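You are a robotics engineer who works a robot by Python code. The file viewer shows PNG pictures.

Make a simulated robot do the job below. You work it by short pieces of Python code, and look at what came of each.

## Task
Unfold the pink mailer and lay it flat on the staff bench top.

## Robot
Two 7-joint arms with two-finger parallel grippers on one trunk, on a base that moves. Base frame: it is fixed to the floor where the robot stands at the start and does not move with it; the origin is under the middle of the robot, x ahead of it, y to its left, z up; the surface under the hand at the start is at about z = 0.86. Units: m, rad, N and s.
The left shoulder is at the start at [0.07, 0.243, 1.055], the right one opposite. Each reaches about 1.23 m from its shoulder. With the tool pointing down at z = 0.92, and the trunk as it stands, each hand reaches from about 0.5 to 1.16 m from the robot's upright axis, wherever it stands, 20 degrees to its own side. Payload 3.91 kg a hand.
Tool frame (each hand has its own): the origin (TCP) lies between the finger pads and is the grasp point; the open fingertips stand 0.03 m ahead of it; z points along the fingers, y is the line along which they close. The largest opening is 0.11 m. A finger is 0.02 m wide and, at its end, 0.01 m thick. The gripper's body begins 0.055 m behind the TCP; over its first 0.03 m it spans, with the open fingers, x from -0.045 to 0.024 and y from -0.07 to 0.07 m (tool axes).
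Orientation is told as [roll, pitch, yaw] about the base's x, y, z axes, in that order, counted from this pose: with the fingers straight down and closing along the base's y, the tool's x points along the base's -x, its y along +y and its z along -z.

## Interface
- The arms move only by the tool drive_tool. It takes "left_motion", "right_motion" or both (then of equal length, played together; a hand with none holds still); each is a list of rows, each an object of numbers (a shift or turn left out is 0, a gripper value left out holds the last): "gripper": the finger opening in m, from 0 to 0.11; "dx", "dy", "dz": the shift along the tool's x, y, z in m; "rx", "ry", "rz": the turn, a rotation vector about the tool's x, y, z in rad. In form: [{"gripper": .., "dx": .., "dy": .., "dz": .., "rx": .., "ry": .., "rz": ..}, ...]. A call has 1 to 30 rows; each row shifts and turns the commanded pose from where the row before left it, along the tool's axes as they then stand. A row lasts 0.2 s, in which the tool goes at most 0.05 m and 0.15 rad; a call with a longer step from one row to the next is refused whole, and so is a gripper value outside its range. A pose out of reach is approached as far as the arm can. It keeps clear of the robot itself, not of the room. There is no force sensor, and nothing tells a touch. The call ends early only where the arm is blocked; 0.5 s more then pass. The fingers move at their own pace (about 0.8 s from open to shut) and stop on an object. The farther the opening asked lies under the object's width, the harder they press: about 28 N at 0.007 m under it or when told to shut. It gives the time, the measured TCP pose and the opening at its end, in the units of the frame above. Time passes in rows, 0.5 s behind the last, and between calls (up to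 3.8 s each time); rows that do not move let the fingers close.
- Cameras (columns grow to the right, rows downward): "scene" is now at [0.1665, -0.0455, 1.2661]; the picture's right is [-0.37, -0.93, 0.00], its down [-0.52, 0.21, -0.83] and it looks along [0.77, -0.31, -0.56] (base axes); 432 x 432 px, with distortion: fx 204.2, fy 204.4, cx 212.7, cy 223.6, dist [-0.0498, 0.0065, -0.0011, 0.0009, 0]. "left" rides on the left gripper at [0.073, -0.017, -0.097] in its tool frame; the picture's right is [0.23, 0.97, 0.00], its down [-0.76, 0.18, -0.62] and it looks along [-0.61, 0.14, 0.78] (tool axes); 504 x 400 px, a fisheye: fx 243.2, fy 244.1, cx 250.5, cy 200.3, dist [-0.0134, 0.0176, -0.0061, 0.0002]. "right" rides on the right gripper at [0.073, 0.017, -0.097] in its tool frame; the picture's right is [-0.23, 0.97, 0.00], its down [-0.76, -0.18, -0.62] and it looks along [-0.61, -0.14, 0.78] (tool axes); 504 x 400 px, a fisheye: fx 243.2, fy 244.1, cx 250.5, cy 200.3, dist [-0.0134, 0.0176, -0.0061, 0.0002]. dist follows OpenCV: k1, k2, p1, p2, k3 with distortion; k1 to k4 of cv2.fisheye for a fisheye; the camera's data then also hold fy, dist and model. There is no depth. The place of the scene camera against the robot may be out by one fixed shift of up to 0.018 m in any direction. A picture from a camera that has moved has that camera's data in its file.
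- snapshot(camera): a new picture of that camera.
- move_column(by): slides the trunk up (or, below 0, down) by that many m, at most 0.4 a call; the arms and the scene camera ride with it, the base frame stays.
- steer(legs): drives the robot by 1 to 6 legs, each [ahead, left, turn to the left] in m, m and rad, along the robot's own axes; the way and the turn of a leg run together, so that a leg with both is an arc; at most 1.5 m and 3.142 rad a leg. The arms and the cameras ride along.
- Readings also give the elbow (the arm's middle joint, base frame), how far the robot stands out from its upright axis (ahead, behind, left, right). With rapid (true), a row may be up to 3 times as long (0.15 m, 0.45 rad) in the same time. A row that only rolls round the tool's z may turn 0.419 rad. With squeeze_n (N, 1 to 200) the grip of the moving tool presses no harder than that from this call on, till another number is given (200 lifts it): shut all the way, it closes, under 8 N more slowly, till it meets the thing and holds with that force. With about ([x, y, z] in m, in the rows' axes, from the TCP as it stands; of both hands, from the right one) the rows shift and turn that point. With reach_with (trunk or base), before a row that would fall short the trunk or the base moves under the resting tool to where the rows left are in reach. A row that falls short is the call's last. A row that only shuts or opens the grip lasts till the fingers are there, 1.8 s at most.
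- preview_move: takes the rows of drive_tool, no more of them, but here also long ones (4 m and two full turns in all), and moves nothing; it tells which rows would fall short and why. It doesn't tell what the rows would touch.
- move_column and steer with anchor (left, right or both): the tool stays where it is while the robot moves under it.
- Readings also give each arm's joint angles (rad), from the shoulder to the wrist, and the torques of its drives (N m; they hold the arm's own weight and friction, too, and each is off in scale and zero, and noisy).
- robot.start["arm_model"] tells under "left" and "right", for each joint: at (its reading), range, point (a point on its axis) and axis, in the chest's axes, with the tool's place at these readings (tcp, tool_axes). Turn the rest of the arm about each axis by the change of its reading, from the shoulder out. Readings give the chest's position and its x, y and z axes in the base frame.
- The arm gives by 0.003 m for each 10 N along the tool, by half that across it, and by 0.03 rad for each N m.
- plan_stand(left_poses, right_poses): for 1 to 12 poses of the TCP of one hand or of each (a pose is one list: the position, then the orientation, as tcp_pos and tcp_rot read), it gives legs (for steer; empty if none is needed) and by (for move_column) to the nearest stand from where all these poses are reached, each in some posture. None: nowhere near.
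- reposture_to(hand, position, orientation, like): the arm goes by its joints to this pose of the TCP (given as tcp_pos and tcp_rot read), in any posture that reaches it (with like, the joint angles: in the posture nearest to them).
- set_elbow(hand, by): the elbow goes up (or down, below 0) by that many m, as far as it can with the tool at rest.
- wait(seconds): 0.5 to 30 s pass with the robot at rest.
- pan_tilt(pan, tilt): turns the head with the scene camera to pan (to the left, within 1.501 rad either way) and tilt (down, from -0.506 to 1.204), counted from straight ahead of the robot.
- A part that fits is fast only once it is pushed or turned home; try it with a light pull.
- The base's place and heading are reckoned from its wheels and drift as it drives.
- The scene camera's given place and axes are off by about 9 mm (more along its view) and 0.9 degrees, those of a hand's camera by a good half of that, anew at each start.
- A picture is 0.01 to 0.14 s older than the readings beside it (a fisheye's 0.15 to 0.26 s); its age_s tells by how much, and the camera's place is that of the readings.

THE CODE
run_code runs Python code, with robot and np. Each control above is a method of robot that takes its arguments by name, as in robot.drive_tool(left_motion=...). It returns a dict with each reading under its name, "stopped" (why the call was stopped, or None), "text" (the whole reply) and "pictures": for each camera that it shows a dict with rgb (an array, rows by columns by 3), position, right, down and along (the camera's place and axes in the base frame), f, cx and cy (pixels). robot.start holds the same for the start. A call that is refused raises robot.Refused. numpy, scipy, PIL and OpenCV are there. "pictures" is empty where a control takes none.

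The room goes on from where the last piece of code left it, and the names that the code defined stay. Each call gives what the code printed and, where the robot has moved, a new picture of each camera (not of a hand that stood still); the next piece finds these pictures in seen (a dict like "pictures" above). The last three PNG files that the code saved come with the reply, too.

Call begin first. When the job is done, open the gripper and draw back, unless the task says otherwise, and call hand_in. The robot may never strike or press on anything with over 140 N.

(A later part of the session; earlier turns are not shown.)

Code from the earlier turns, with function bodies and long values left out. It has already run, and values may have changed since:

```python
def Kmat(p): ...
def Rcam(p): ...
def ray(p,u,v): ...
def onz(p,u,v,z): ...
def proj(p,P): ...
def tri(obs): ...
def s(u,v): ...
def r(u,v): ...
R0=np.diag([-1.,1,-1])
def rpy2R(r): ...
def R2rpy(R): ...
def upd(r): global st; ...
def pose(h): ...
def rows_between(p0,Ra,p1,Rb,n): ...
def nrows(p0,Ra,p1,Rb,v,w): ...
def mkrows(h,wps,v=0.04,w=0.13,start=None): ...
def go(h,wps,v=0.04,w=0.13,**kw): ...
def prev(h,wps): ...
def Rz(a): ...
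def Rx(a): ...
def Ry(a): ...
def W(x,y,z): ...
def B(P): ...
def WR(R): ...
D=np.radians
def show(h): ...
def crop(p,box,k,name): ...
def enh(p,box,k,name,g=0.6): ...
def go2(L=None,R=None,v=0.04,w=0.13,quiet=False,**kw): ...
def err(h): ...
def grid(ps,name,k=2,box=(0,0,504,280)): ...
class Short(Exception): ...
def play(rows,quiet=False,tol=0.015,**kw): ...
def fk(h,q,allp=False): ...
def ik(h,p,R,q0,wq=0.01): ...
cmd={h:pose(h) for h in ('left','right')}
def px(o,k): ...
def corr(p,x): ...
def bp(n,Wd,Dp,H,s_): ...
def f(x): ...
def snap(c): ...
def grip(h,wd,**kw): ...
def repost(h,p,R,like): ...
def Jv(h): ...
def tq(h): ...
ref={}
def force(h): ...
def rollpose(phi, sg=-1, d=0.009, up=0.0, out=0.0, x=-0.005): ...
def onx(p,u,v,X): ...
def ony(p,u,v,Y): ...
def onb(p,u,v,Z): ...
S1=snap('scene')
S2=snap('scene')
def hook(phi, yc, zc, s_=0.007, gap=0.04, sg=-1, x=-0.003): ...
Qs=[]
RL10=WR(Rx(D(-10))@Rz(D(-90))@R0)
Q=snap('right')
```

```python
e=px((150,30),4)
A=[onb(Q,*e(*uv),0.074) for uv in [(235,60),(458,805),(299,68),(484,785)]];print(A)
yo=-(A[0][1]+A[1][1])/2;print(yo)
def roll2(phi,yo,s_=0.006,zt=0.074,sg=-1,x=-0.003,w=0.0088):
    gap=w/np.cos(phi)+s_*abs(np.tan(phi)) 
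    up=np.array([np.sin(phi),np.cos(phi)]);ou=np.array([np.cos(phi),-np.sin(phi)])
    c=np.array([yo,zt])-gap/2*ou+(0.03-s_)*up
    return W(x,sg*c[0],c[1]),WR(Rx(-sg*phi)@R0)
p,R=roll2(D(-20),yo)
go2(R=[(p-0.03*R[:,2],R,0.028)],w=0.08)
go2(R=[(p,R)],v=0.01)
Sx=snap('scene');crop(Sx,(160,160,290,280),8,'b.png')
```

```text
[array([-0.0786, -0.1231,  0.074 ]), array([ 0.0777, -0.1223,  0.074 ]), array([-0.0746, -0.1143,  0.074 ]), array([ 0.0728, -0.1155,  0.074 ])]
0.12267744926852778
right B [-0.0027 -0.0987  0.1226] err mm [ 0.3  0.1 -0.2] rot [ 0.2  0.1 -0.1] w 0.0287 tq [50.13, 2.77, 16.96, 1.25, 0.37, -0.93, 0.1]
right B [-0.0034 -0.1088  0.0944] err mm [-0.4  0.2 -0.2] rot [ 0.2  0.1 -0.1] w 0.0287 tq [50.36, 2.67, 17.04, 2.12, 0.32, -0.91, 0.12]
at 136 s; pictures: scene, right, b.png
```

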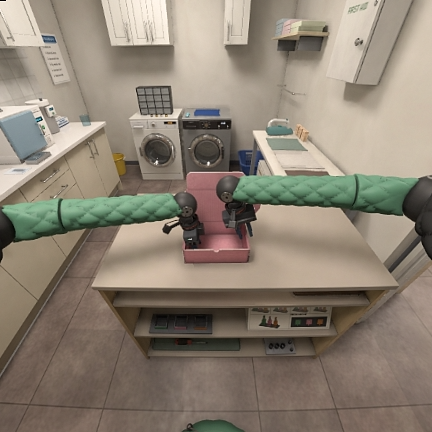

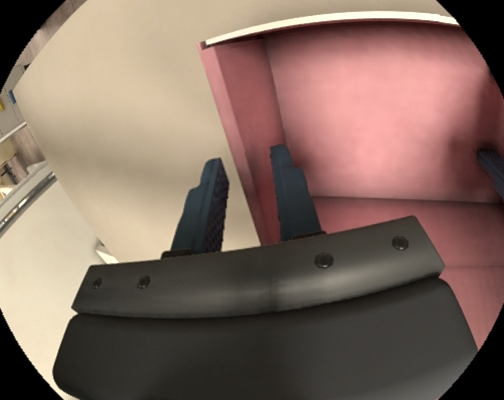

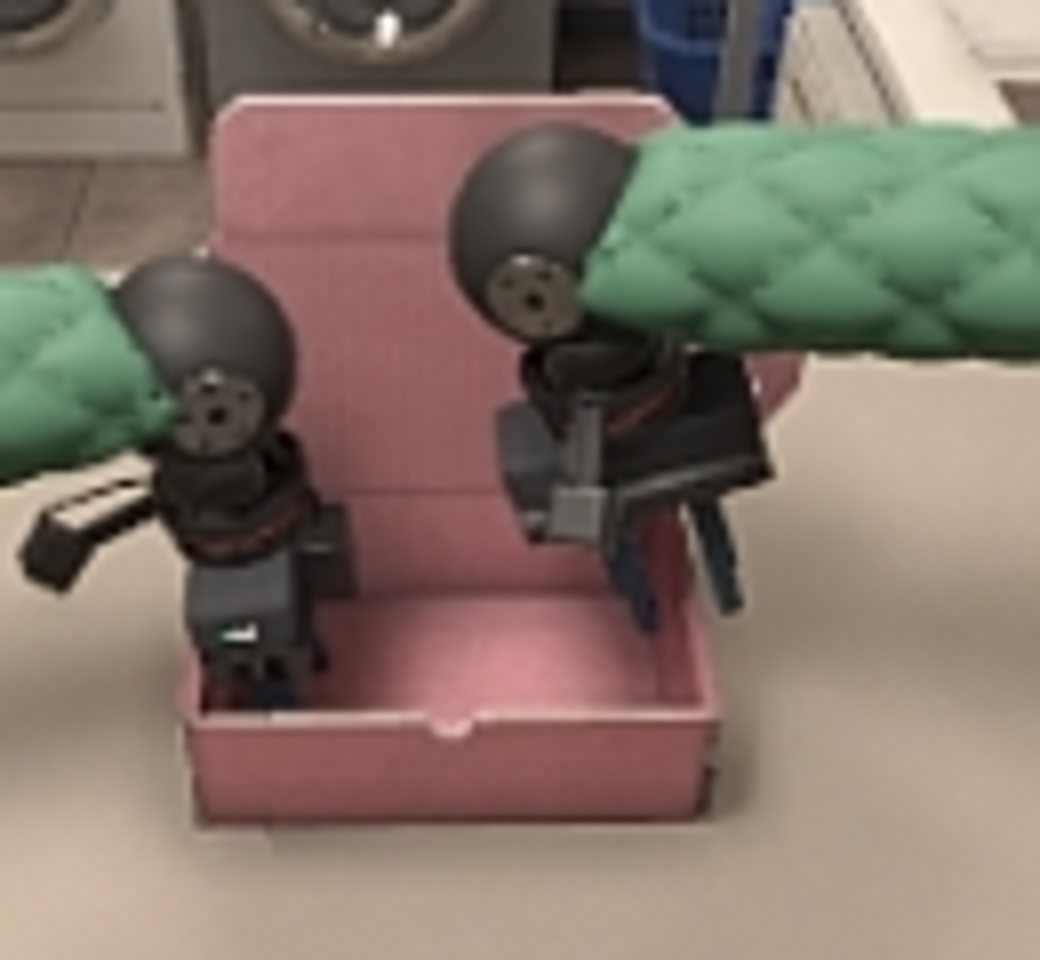

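```python
ref['right']=tq('right')
grip('right',0.0,squeeze_n=22);play({'right':[dict(dx=0.)]*2});print(force('right'))
Qs=[snap('right')]
for ph in (-13,-6,1):
    go2(R=[roll2(D(ph),yo)],w=0.03);print(force('right'));Qs.append(snap('right'))
grid(Qs,'a.png',k=4,box=(170,20,350,200))
```

```text
right B [-0.0036 -0.1084  0.0946] err mm [-0.6  0.7  0. ] rot [0.2 0.1 0. ] w 0.0122 tq [49.16, 3.15, 16.13, 2.66, 0.47, -1.14, 0.09]
right B [-0.0037 -0.1084  0.0946] err mm [-0.7  0.7  0. ] rot [0.2 0.1 0. ] w 0.0121 tq [49.28, 2.77, 16.25, 2.12, 0.63, -1.15, 0.02]
[-0.7 -0.4 -1.3]
right B [-0.003  -0.1127  0.0963] err mm [ 0.  -0.5  0.1] rot [0.1 0.3 0.1] w 0.0108 tq [48.45, 0.72, 15.67, 1.93, 0.38, -1.45, 0.13]
[ 0.6  2.3 -3.4]
right B [-0.0021 -0.1141  0.0972] err mm [ 0.9  1.4 -0.2] rot [0.3 0.2 0.3] w 0.0092 tq [47.94, 4.43, 16.37, 2.81, 0.13, -1.55, 0.18]
[-2.9 -2.6 -1.2]
right B [-0.0026 -0.1178  0.0974] err mm [ 0.4  0.8 -0.7] rot [-0.4  0.2  0.2] w 0.008 tq [47.17, 5.04, 16.42, 2.44, 0.42, -1.19, 0.18]
[-2.7 -3.1 -1.9]
at 141 s; pictures: scene, right, a.png
```

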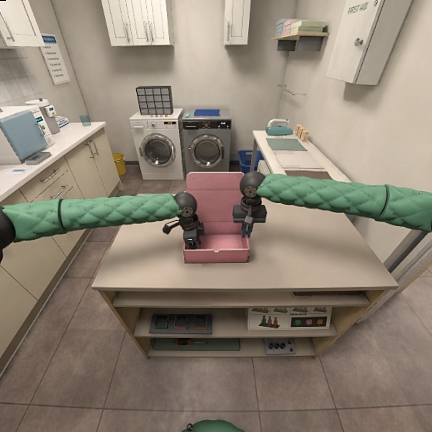

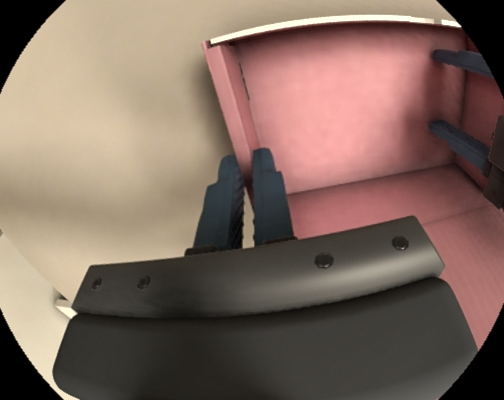

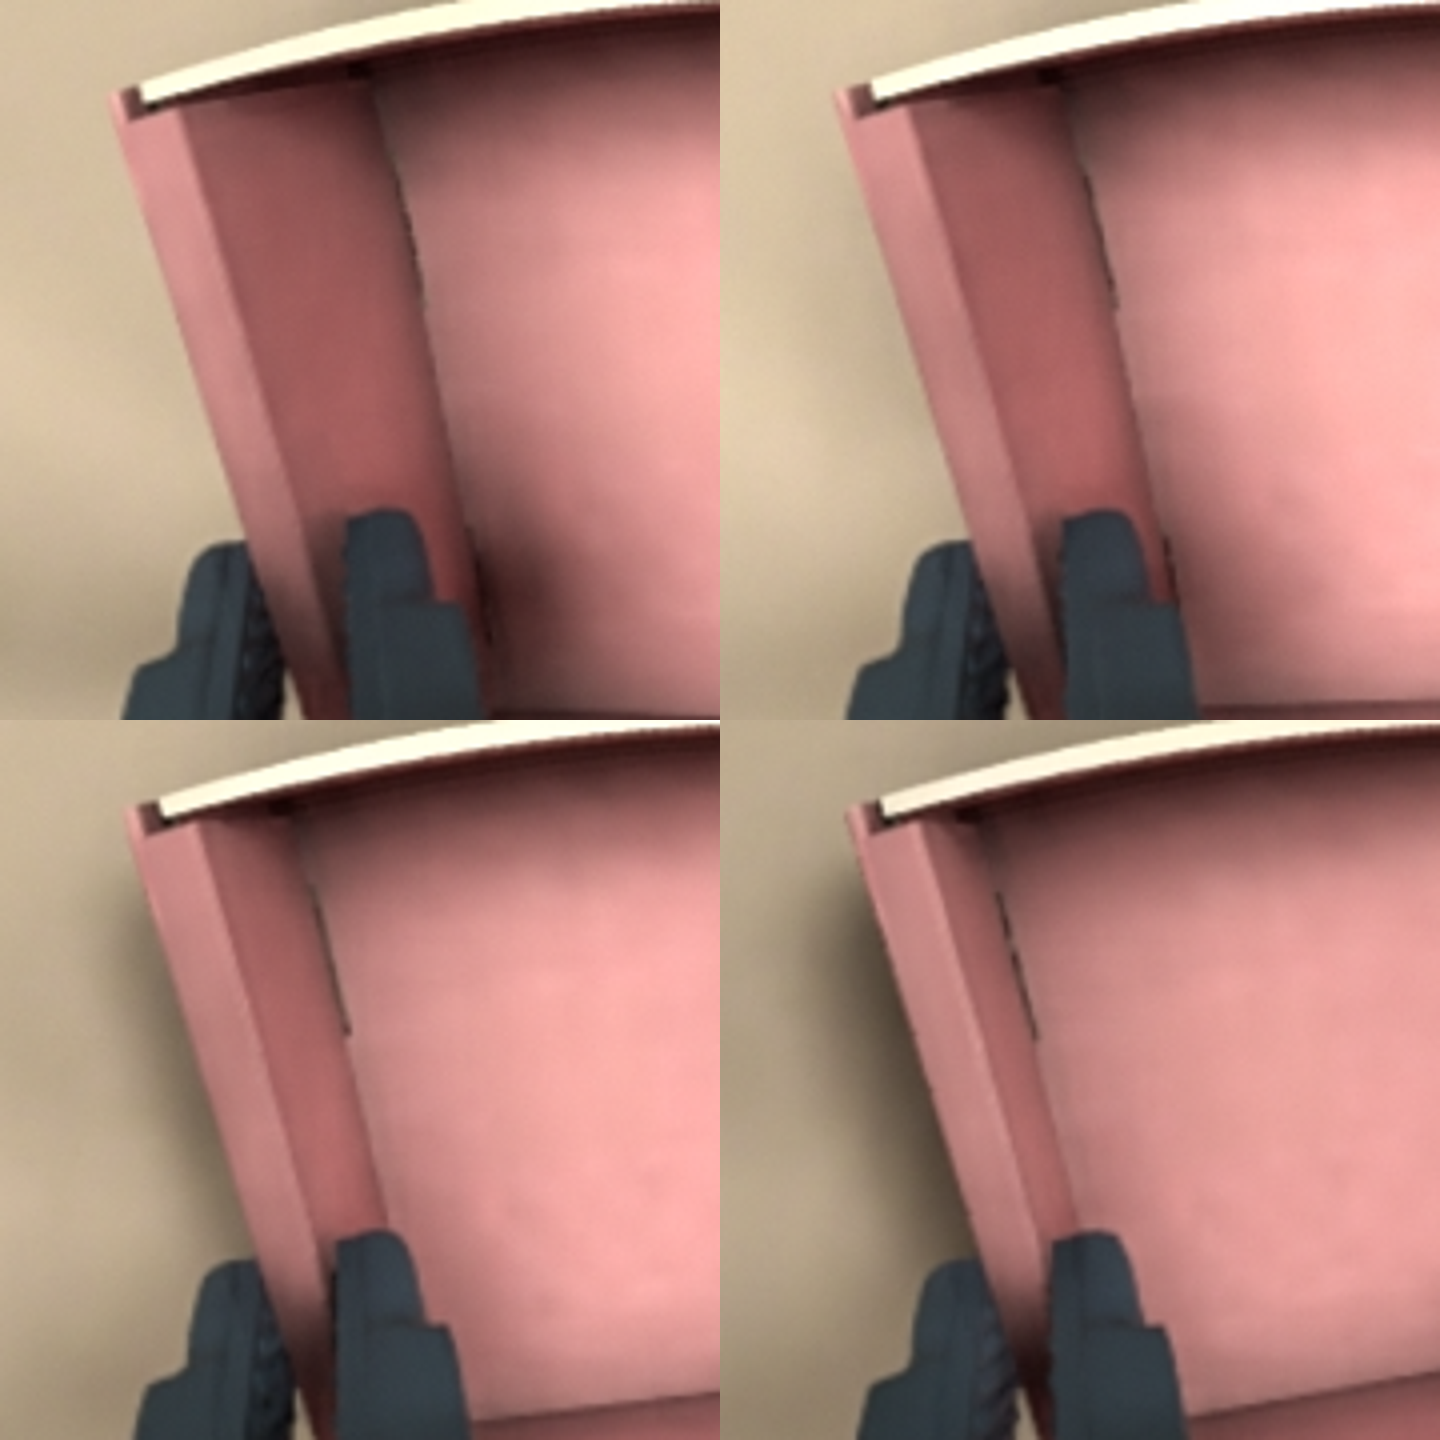

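```python
Qs=[]
for ph in (7,13):
    go2(R=[roll2(D(ph),yo,zt=0.0745)],w=0.03);print(force('right'));Qs.append(snap('right'))
grip('right',0.03);Qs.append(snap('right'))
go2(R=[(W(-0.003,-0.105,0.115),WR(Rx(D(-15))@R0))],w=0.1);Qs.append(snap('right'))
grid(Qs,'a.png',k=4,box=(170,10,350,190))
```

```text
right B [-0.0034 -0.1202  0.0983] err mm [-0.4  0.7 -0.6] rot [-0.2  0.2  0.3] w 0.009 tq [47.8, 5.91, 17.67, 2.71, 0.65, -1.14, 0.07]
[-3.7 -4.3  0.2]
right B [-0.0015 -0.1232  0.0982] err mm [ 1.5 -0.2 -0.9] rot [-0.6  0.3  0.2] w 0.0096 tq [47.35, 5.18, 18.28, 4.27, 0.84, 0.05, 0.04]
[-5.5 -3.   1.1]
right B [-0.001  -0.1241  0.0991] err mm [ 2. -1.  0.] rot [0.1 0.2 0.3] w 0.0297 tq [45.49, 6.29, 17.44, 3.21, 0.54, -0.39, 0.11]
right B [-0.0007 -0.1051  0.1145] err mm [ 2.3 -0.1 -0.5] rot [0.2 0.2 0.1] w 0.0297 tq [49.93, 3.36, 17.15, 1.77, 0.36, -1.03, 0.15]
at 146 s; pictures: scene, right, a.png
```

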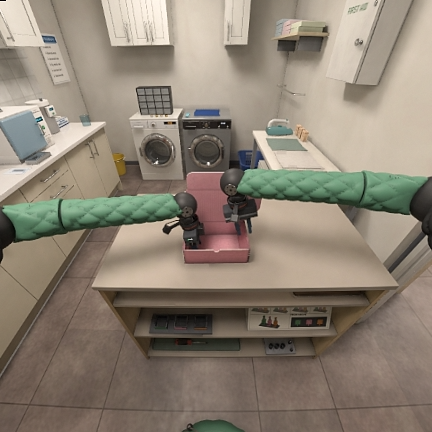

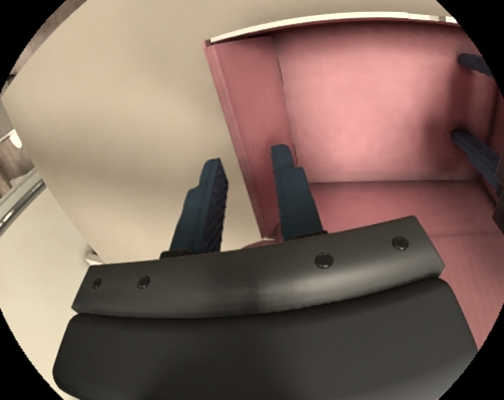

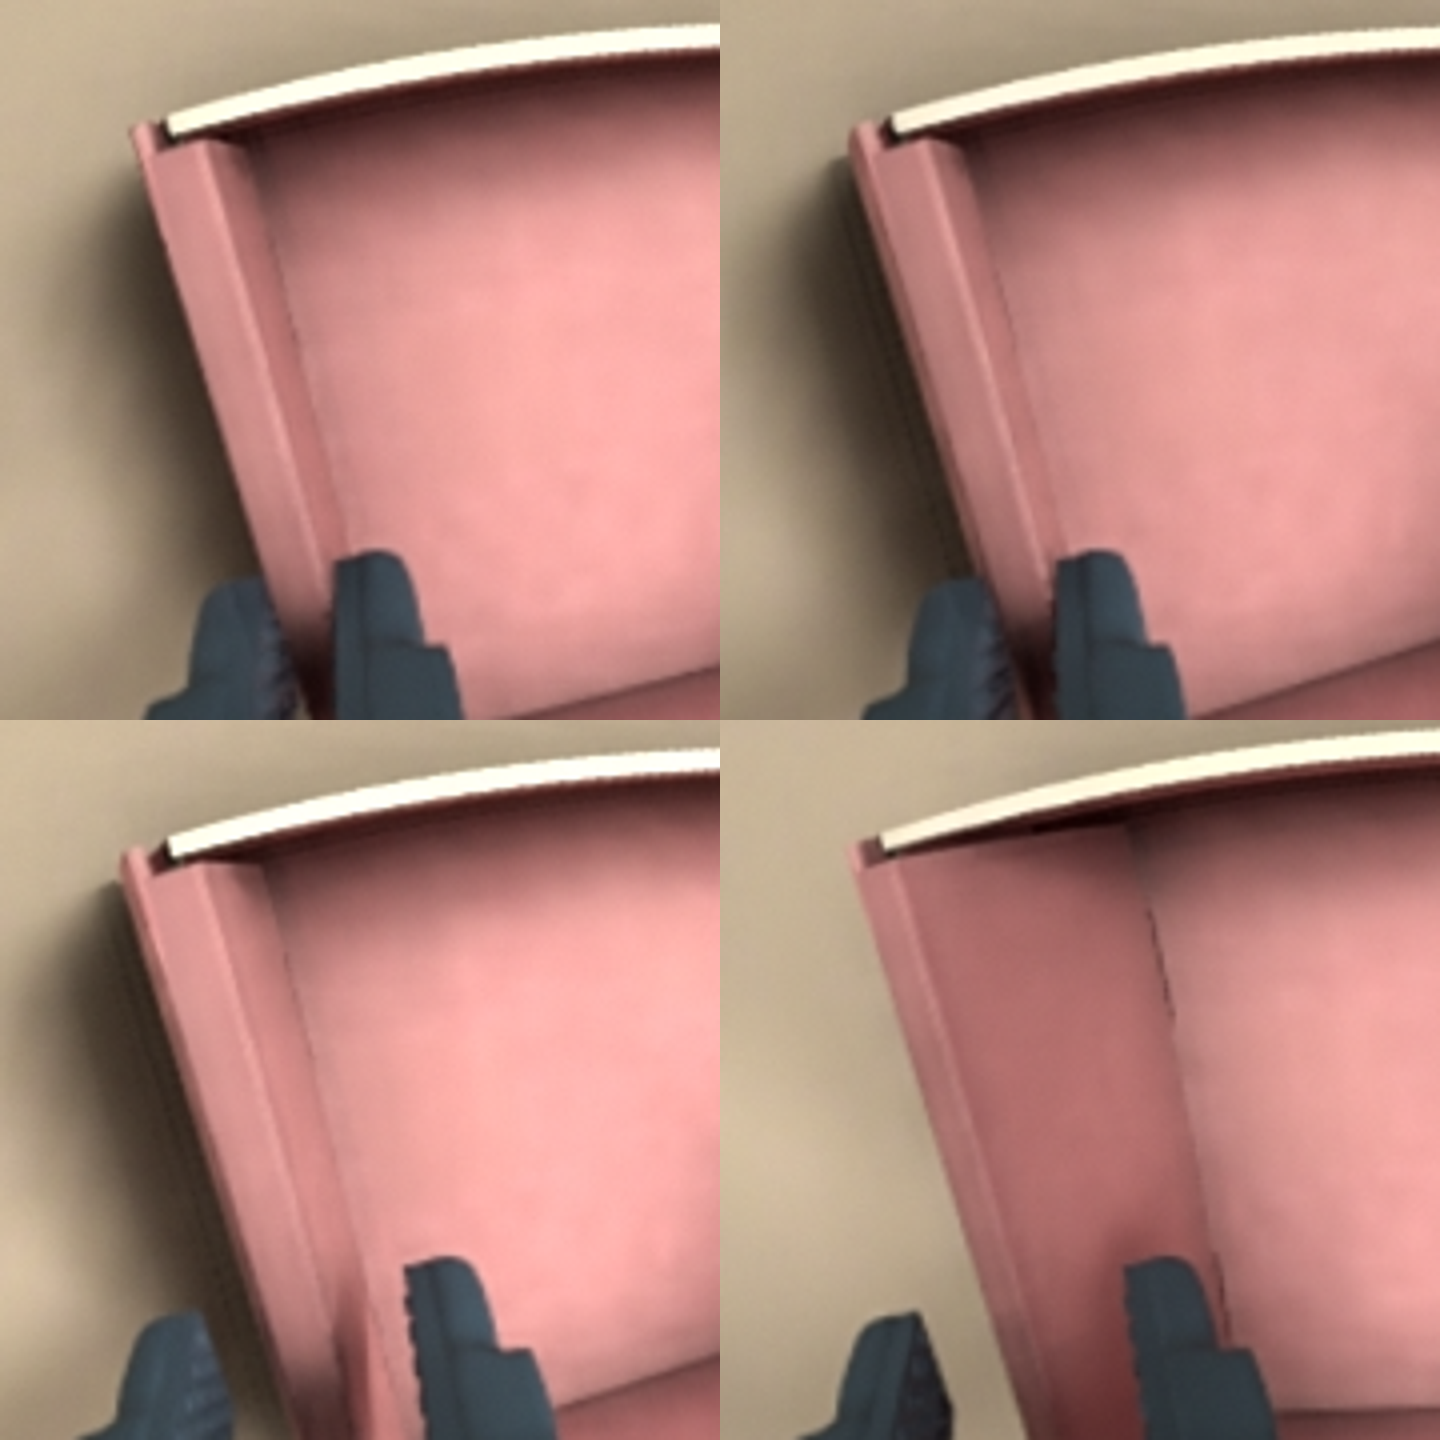

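```python
e=px((170,10),4)
def T(*o):
    X,r_=tri(list(o));return B(X),r_
print('spine in',T((Qs[2],*e(198,862-720)),(Qs[3],*e(894-720,862-720))))
print('spine out',T((Qs[2],*e(150,878-720)),(Qs[3],*e(864-720,868-720))))
print('front top',T((Qs[2],*e(168,846-720)),(Qs[3],*e(881-720,838-720))))
print('foot',T((Qs[2],*e(264,868-720)),(Qs[3],*e(1128-720,822-720))),onb(Qs[3],*e(1128-720,822-720),0.005))
print('tab',[onb(Qs[3],*e(u-720,v-720),0.003) for u,v in [(1148,908),(1173,1018),(1215,1252),(1226,1335)]])
```

```text
spine in (array([-0.0735, -0.1141,  0.0816]), [0.0006, 0.0006])
spine out (array([-0.0736, -0.1195,  0.0792]), [0.001, 0.001])
front top (array([-0.0768, -0.1165,  0.078 ]), [0.0011, 0.0011])
foot (array([-0.07  , -0.0967,  0.0147]), [0.0014, 0.0014]) [-0.0712 -0.0985  0.005 ]
tab [array([-0.0529, -0.0988,  0.003 ]), array([-0.029 , -0.0985,  0.003 ]), array([ 0.0267, -0.0987,  0.003 ]), array([ 0.0492, -0.0993,  0.003 ])]
at 146 s; pictures: none, as the robot has not moved
```

```python
go2(R=[hook(D(28),0.106,0.090,s_=0.005)],w=0.1)
go2(R=[hook(D(28),0.108,0.0775,s_=0.005,gap=0.04)+(0.04,)],v=0.01)
go2(R=[hook(D(28),0.110,0.0775,s_=0.005)],v=0.01)
ref['right']=tq('right');Qs=[];Ss=[]
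for y in np.arange(0.113,0.1245,0.0022):
    go2(R=[hook(D(28),y,0.0778,s_=0.005)]);F=force('right');print(round(y,4),F);Qs.append(snap('right'));Ss.append(snap('scene'))
    if np.linalg.norm(F)>13: break
grid(Qs[-4:],'a.png',k=3,box=(150,20,400,240))
crop(snap('scene'),(170,190,290,280),8,'b.png')
```

```text
right B [-0.0009 -0.1338  0.1011] err mm [ 2.1  1.6 -1.6] rot [0.1 0.3 0.2] w 0.0297 tq [43.76, 8.69, 16.88, 4.04, 0.6, -0.29, 0.19]
right B [-0.0018 -0.1373  0.0891] err mm [ 1.2  0.  -1.1] rot [0.2 0.2 0.3] w 0.0398 tq [44.48, 9.12, 17.2, 4.79, 0.59, -0.29, 0.18]
right B [-0.0029 -0.1381  0.089 ] err mm [ 0.1  1.3 -1.2] rot [0.2 0.2 0.3] w 0.0398 tq [43.17, 8.95, 17.35, 4.37, 0.74, -0.3, 0.13]
right B [-0.0033 -0.1408  0.0883] err mm [-0.3  1.6 -2.2] rot [0.2 0.2 0.3] w 0.0398 tq [43.01, 9.38, 17.43, 4.6, 0.72, -0.35, 0.08]
0.113 [-0.8 -0.6  0.3]
right B [-0.0027 -0.1437  0.0902] err mm [ 0.3  0.9 -0.3] rot [0.2 0.1 0.2] w 0.0401 tq [41.85, 11.02, 16.49, 3.79, 0.77, -0.86, 0.17]
0.1152 [-1.4 -2.9 -1. ]
right B [-0.0033 -0.1438  0.0898] err mm [-0.3  3.  -0.7] rot [0.4 0.1 0.2] w 0.0405 tq [41.53, 13.14, 15.58, 2.9, 0.31, -1.24, 0.09]
0.1174 [-1.7 -5.8 -1.8]
right B [-0.0034 -0.1442  0.0897] err mm [-0.4  4.7 -0.8] rot [0.5 0.2 0.2] w 0.0411 tq [41.82, 16.0, 15.89, 2.1, 0.04, -1.87, 0.06]
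0.1196 [-2.7 -9.9 -0.7]
right B [-0.0021 -0.1459  0.0897] err mm [ 0.9  5.3 -0.8] rot [0.6 0.3 0.2] w 0.0413 tq [41.05, 17.93, 15.29, 1.01, -0.34, -2.25, 0.09]
0.1218 [ -2.6 -12.5  -1.8]
right B [-0.0026 -0.1456  0.0901] err mm [ 0.4  7.8 -0.4] rot [0.7 0.2 0.2] w 0.0416 tq [40.48, 18.61, 14.89, -0.14, -0.4, -2.5, 0.08]
0.124 [ -1.3 -13.4  -3.1]
at 153 s; pictures: scene, right, a.png, b.png
```

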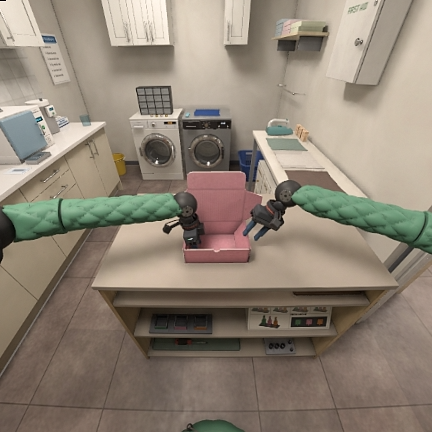

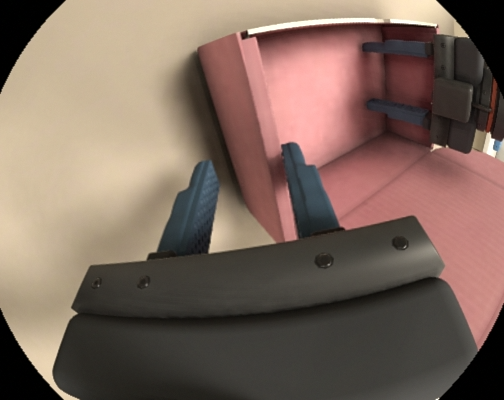

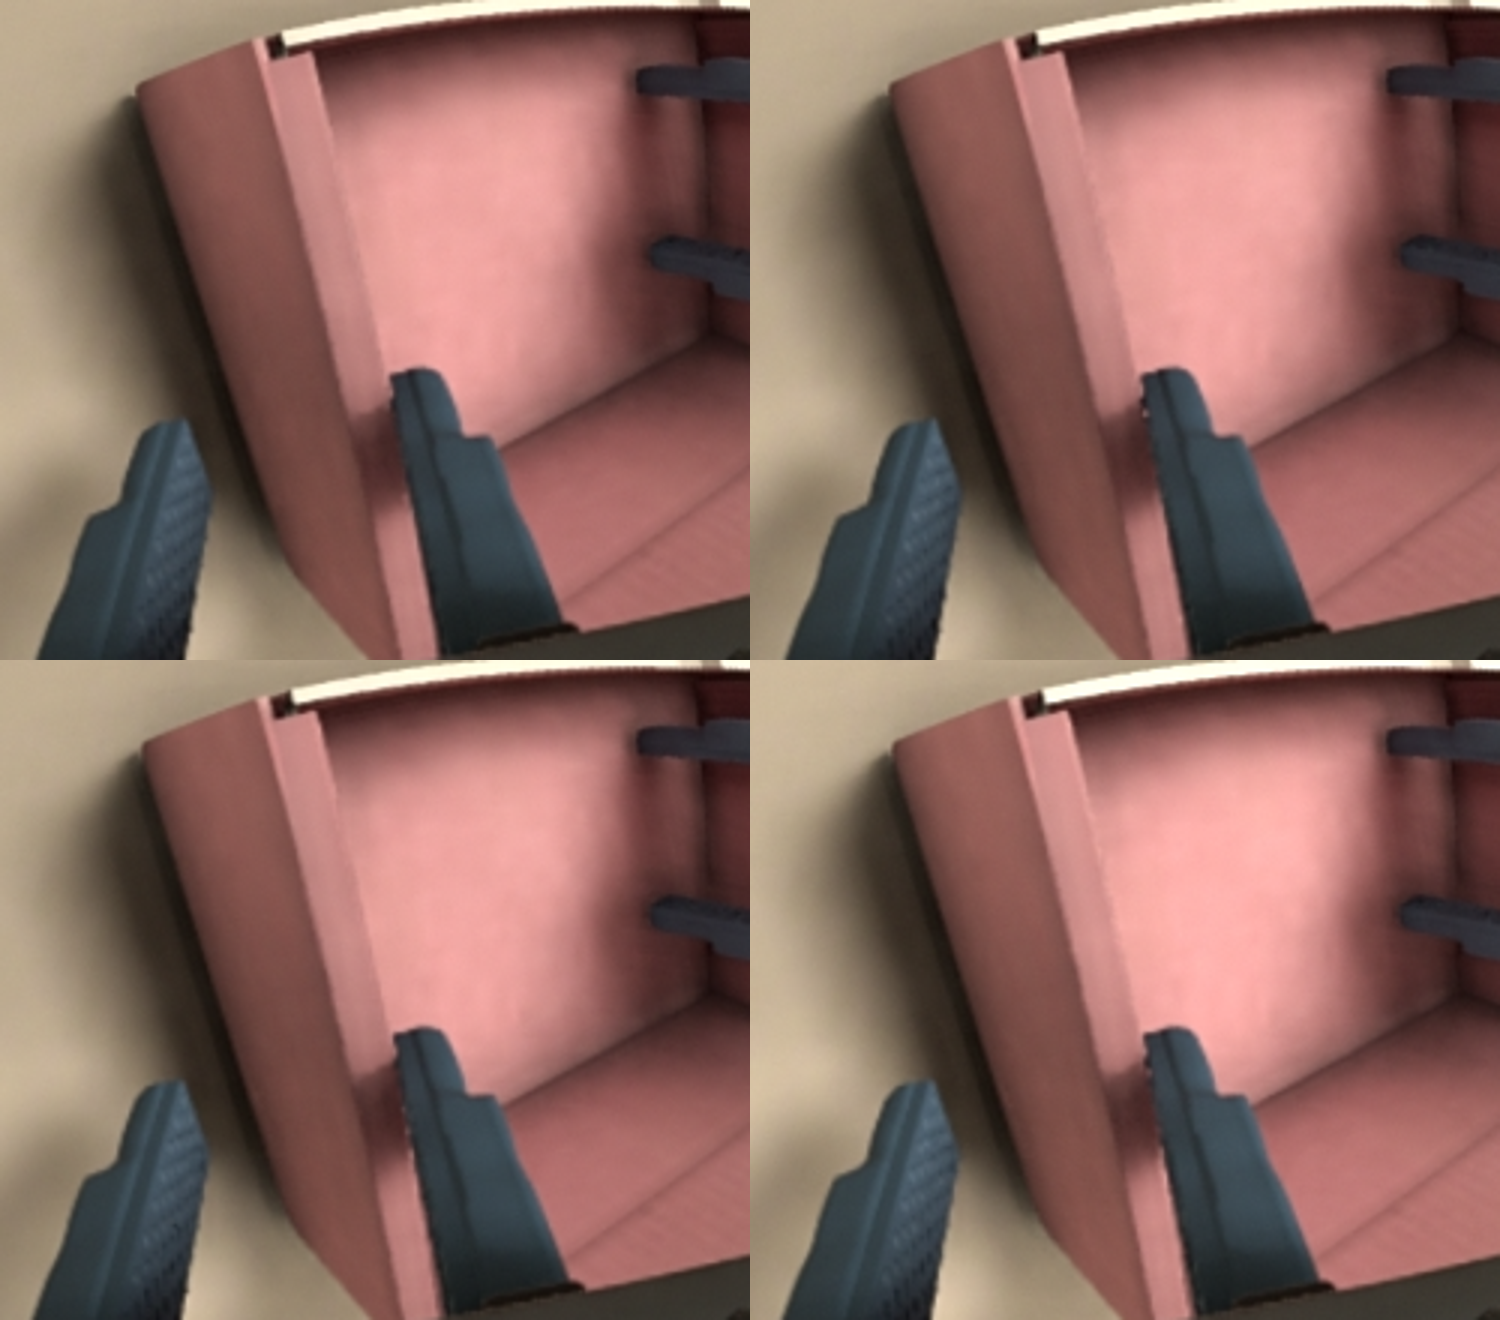

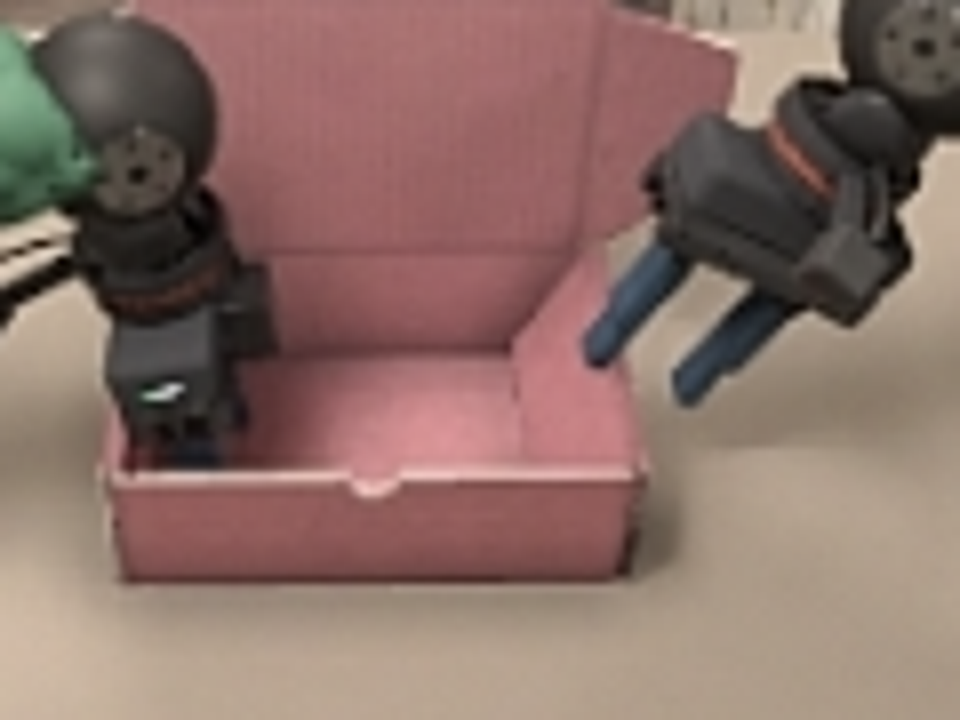

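```python
Ss=[]
for ph,y,z in [(36,0.1245,0.0792),(44,0.1255,0.0802),(52,0.1268,0.0812),(60,0.128,0.082)]:
    go2(R=[hook(D(ph),y,z,s_=0.005)],w=0.04);Ss.append(snap('scene'))
grid(Ss,'b.png',k=7,box=(195,195,295,275))
```

```text
right B [-0.0024 -0.1499  0.0874] err mm [ 0.6  5.5 -0.3] rot [0.3 0.2 0.3] w 0.0413 tq [42.31, 19.49, 16.81, -0.86, -0.6, -1.59, 0.17]
right B [-0.0022 -0.1524  0.0841] err mm [ 0.8  4.9 -0.2] rot [ 0.3 -0.2  0.2] w 0.0413 tq [39.06, 20.24, 14.83, -0.07, -0.5, -1.33, 0.07]
right B [-0.0027 -0.1557  0.0806] err mm [ 0.3  3.1 -0.2] rot [0.3 0.1 0.1] w 0.0409 tq [38.09, 20.13, 14.66, 2.99, 0.14, -1.1, 0.1]
right B [-0.0022 -0.1578  0.0772] err mm [0.8 1.8 0. ] rot [0.  0.  0.2] w 0.0401 tq [37.06, 18.74, 15.37, 4.69, 0.55, -0.8, 0.04]
at 158 s; pictures: scene, right, b.png
```

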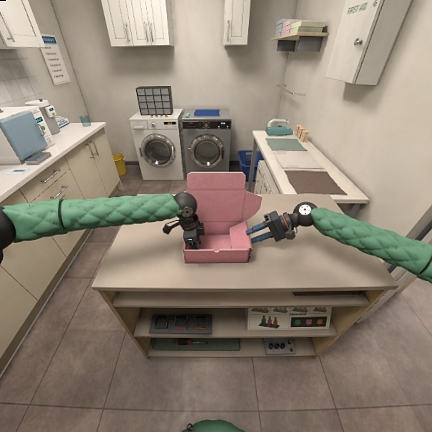

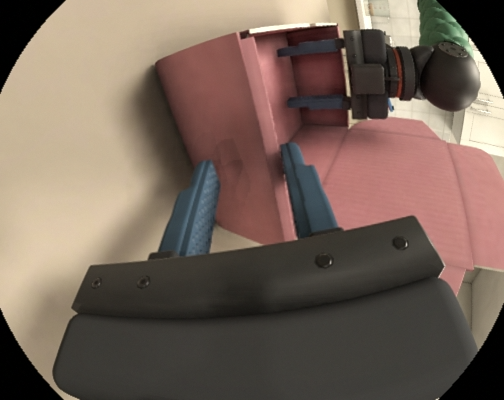

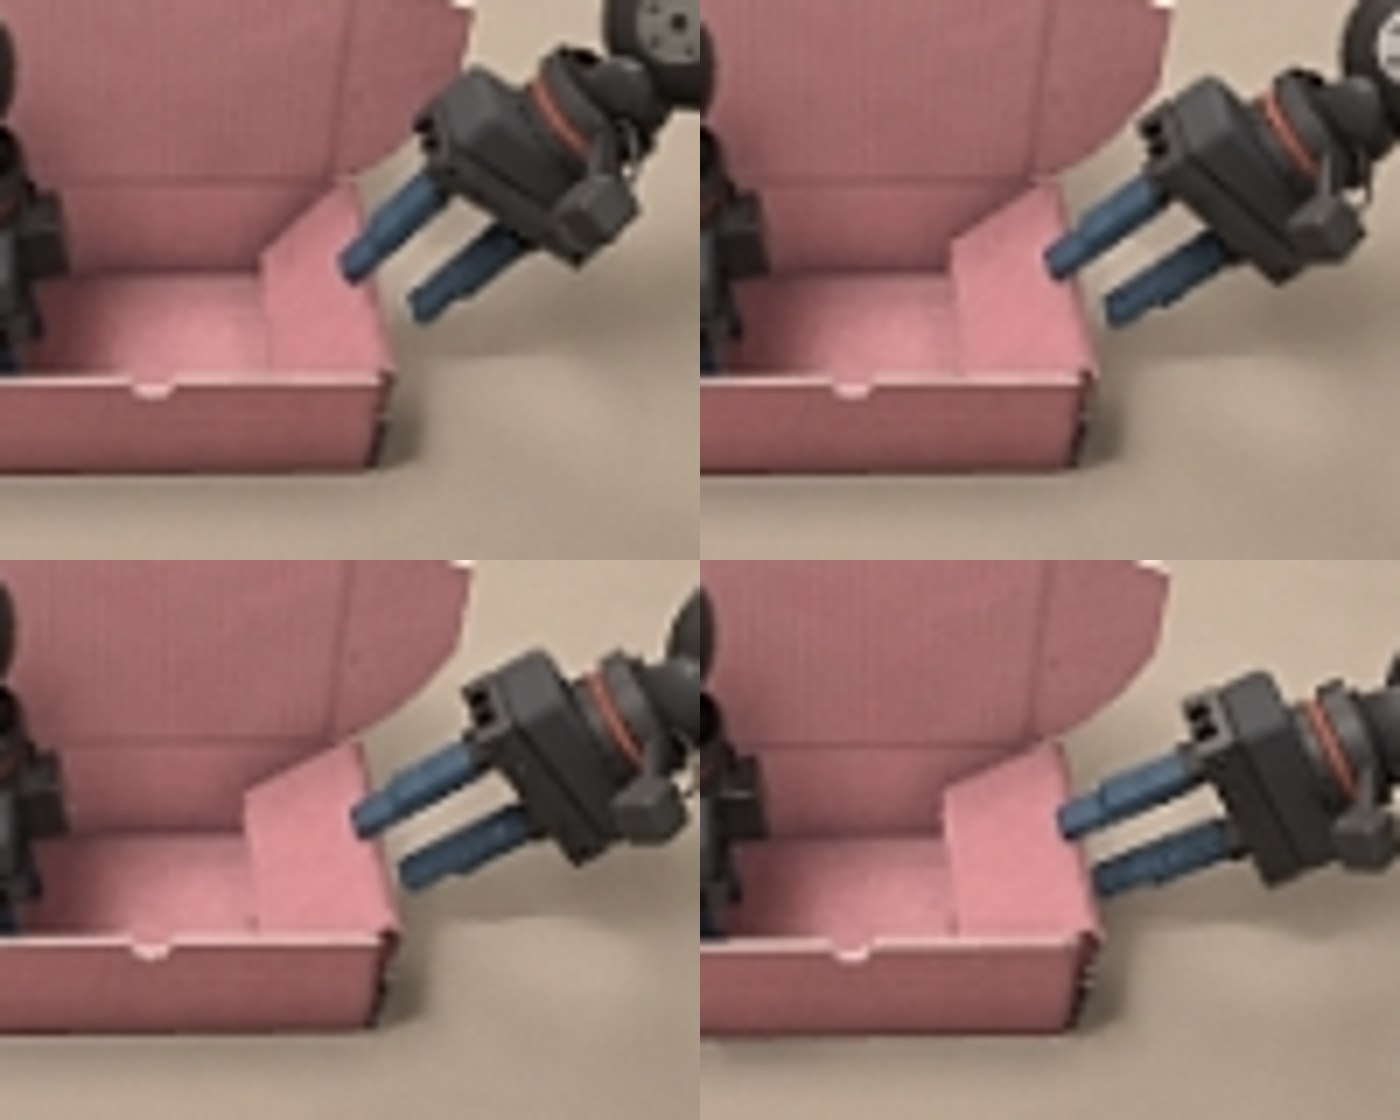

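```python
Ss=[]
for ph,y,z in [(66,0.132,0.0812),(70,0.137,0.0805)]:
    go2(R=[hook(D(ph),y,z,s_=0.005)],w=0.04,v=0.003);Ss.append(snap('scene'))
p,R=cmd['right']
go2(R=[(p+[0,0,0.03],None)],v=0.01);Ss.append(snap('scene'))
go2(R=[(W(-0.02,-0.12,0.2),WR(R0))]);Ss.append(snap('scene'))
grid(Ss,'b.png',k=7,box=(195,195,295,275))
Q=snap('right')
```

```text
right B [-0.0033 -0.1609  0.0736] err mm [-0.3  2.   0.5] rot [ 0.3 -0.1  0.2] w 0.0407 tq [36.2, 20.67, 14.3, 2.94, 0.2, -0.38, 0.2]
right B [-0.0024 -0.1661  0.0722] err mm [0.6 1.3 1.9] rot [0.4 0.  0.2] w 0.0407 tq [35.8, 20.59, 14.26, 3.85, 0.19, -0.05, 0.2]
right B [-0.0027 -0.1661  0.0996] err mm [ 0.3  1.2 -0.7] rot [-0.1  0.1  0. ] w 0.0393 tq [38.34, 19.01, 16.25, 6.97, 1.21, -0.54, 0.1]
right B [-0.0209 -0.1184  0.1989] err mm [-0.9  1.6 -1.1] rot [-0.1 -0.1 -0. ] w 0.0393 tq [46.89, 2.87, 16.89, 0.48, 0.47, -0.57, 0.08]
at 163 s; pictures: scene, right, b.png
```

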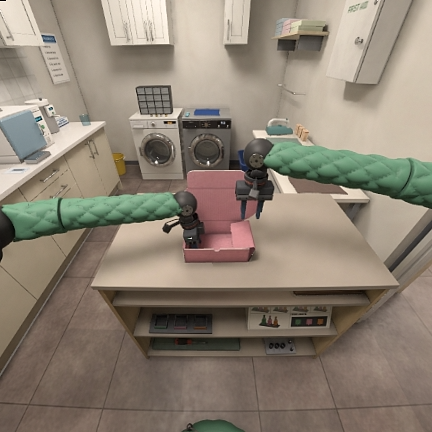

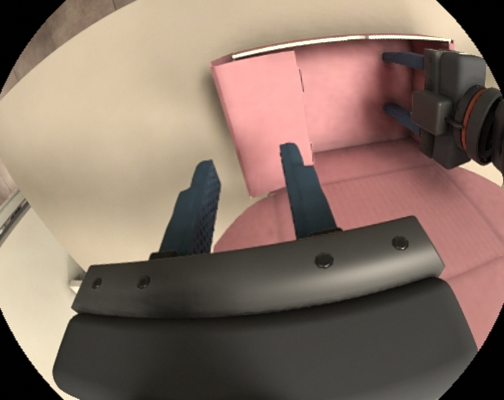

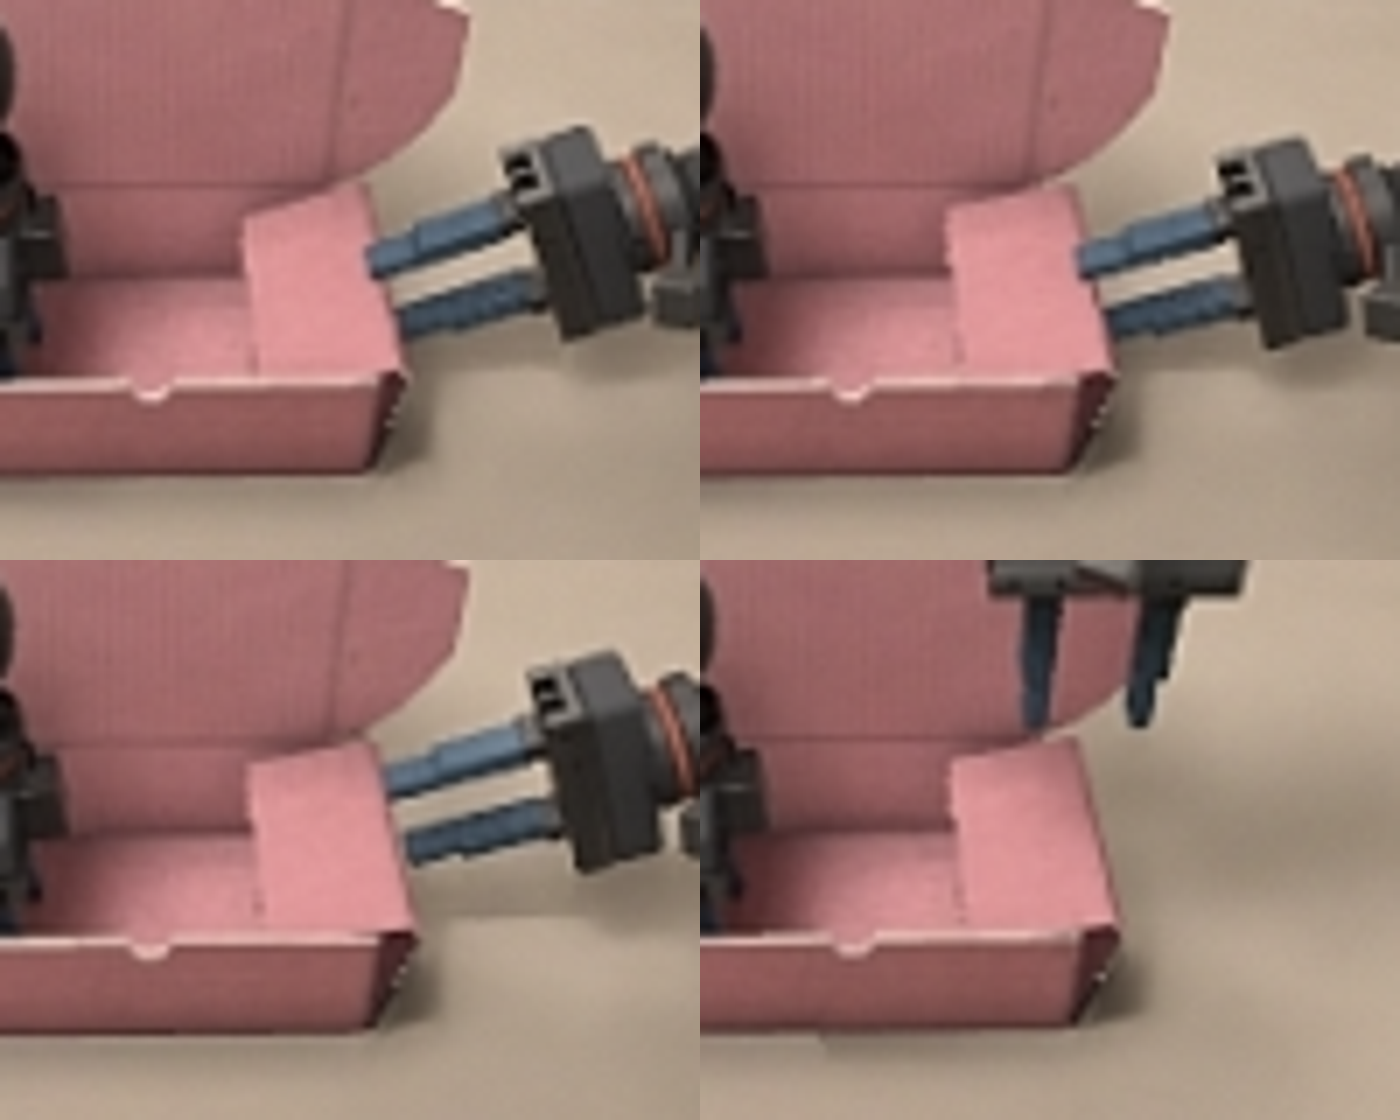

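```python
RR=WR(Rz(D(90))@R0)
go2(R=[(W(-0.015,-0.085,0.16),RR,0.04)])
Q2=snap('right')
crop(Q,(180,20,380,220),4,'a.png');crop(Q2,(60,0,460,260),3,'b.png')
```

```text
right B [-0.0152 -0.0829  0.1588] err mm [-0.2  2.1 -1.2] rot [ 0.2 -0.2  0.1] w 0.0393 tq [47.31, 3.08, 17.43, 1.26, 0.36, -0.62, 0.15]
at 166 s; pictures: scene, right, a.png, b.png
```

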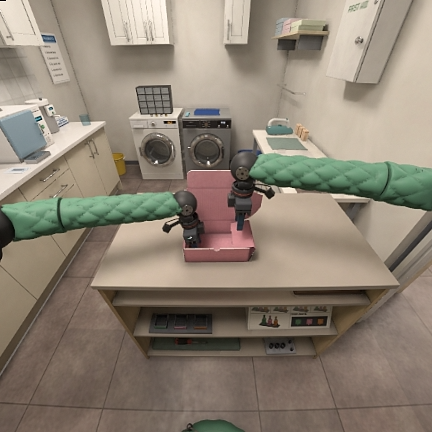

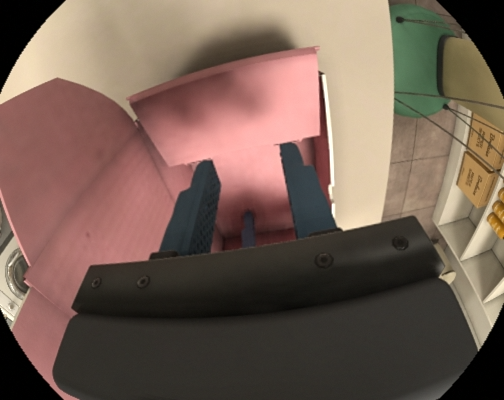

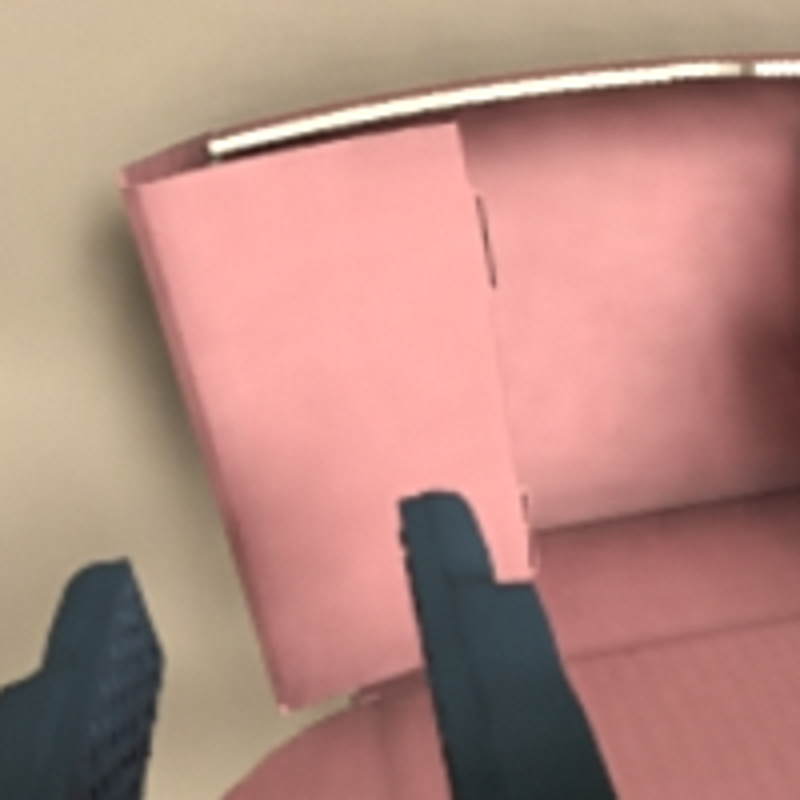

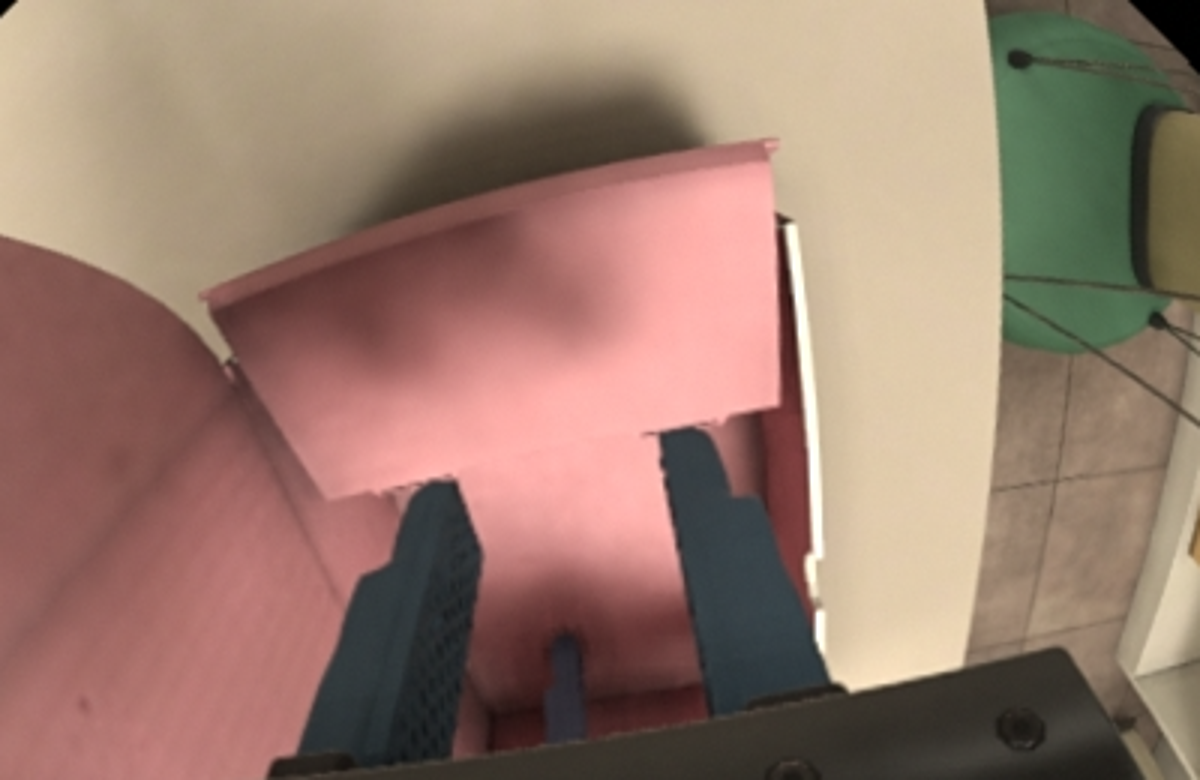

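```python
e1=px((180,20),4);e2=px((60,0),3)
print('free front',T((Q,*e1(456,124)),(Q2,*e2(779,405))))
print('hinge front',T((Q,*e1(137,187)),(Q2,*e2(768,160))))
print('outer top front',T((Q,*e1(120,175)),(Q2,*e2(778,140))))
print('front wall top',T((Q,*e1(209,143)),(Q2,*e2(793,224))))
print('hinge back',T((Q,*e1(287,710)),(Q2,*e2(210,308))))
```

```text
free front (array([-0.0703, -0.0664,  0.0701]), [0.0006, 0.0006])
hinge front (array([-0.0732, -0.1358,  0.0827]), [0.0006, 0.0006])
outer top front (array([-0.0769, -0.1396,  0.0789]), [0.0002, 0.0002])
front wall top (array([-0.078 , -0.1189,  0.0789]), [0.0009, 0.0009])
hinge back (array([ 0.0638, -0.1367,  0.0903]), [0.0004, 0.0004])
at 166 s; pictures: none, as the robot has not moved
```

```python
def tipp(y,z,tilt,sg=-1,x=-0.005):
    # y outward distance of fingertip centre, tilt<0: hand leans inward
    R=Rx(-sg*tilt)@Rz(D(-90*sg))@R0
    return W(*(np.array([x,sg*y,z])-0.03*R[:,2])),WR(R)
go2(R=[tipp(0.046,0.10,D(-6))+(0.016,)])
go2(R=[tipp(0.048,0.042,D(-8))],v=0.02)
Ss=[snap('scene')]
for y,z,t in [(0.078,0.046,-20),(0.098,0.062,-30),(0.108,0.085,-35)]:
    go2(R=[tipp(y,z,D(t))],v=0.008,w=0.06);Ss.append(snap('scene'))
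grid(Ss,'b.png',k=6,box=(175,175,295,275))
```

```text
right B [-0.0022 -0.0413  0.1303] err mm [2.8 1.6 0.5] rot [-0.   0.2  0.4] w 0.0158 tq [50.4, 2.3, 16.8, 1.57, 0.31, -0.75, 0.06]
right B [-0.0034 -0.043   0.0701] err mm [ 1.6  0.9 -1.6] rot [ 0.3 -0.1  0.2] w 0.0158 tq [51.5, 3.15, 17.21, 2.54, 0.28, -0.83, 0.09]
right B [-0.0047 -0.0597  0.0766] err mm [0.3 8.  2.4] rot [0.3 0.1 0. ] w 0.0158 tq [48.38, 12.79, 10.09, -2.28, -0.24, -3.89, 0.13]
right B [-0.0043 -0.081   0.0863] err mm [ 0.7  2.  -1.7] rot [0.1 0.1 0.1] w 0.0158 tq [53.85, 2.29, 17.4, 0.3, 0.28, -1.23, 0.06]
right B [-0.0032 -0.0891  0.1082] err mm [ 1.8  1.7 -1.4] rot [ 0.2 -0.2  0.2] w 0.0158 tq [51.73, 1.12, 15.57, -1.05, 0.19, -1.28, 0.13]
at 172 s; pictures: scene, right, b.png
```

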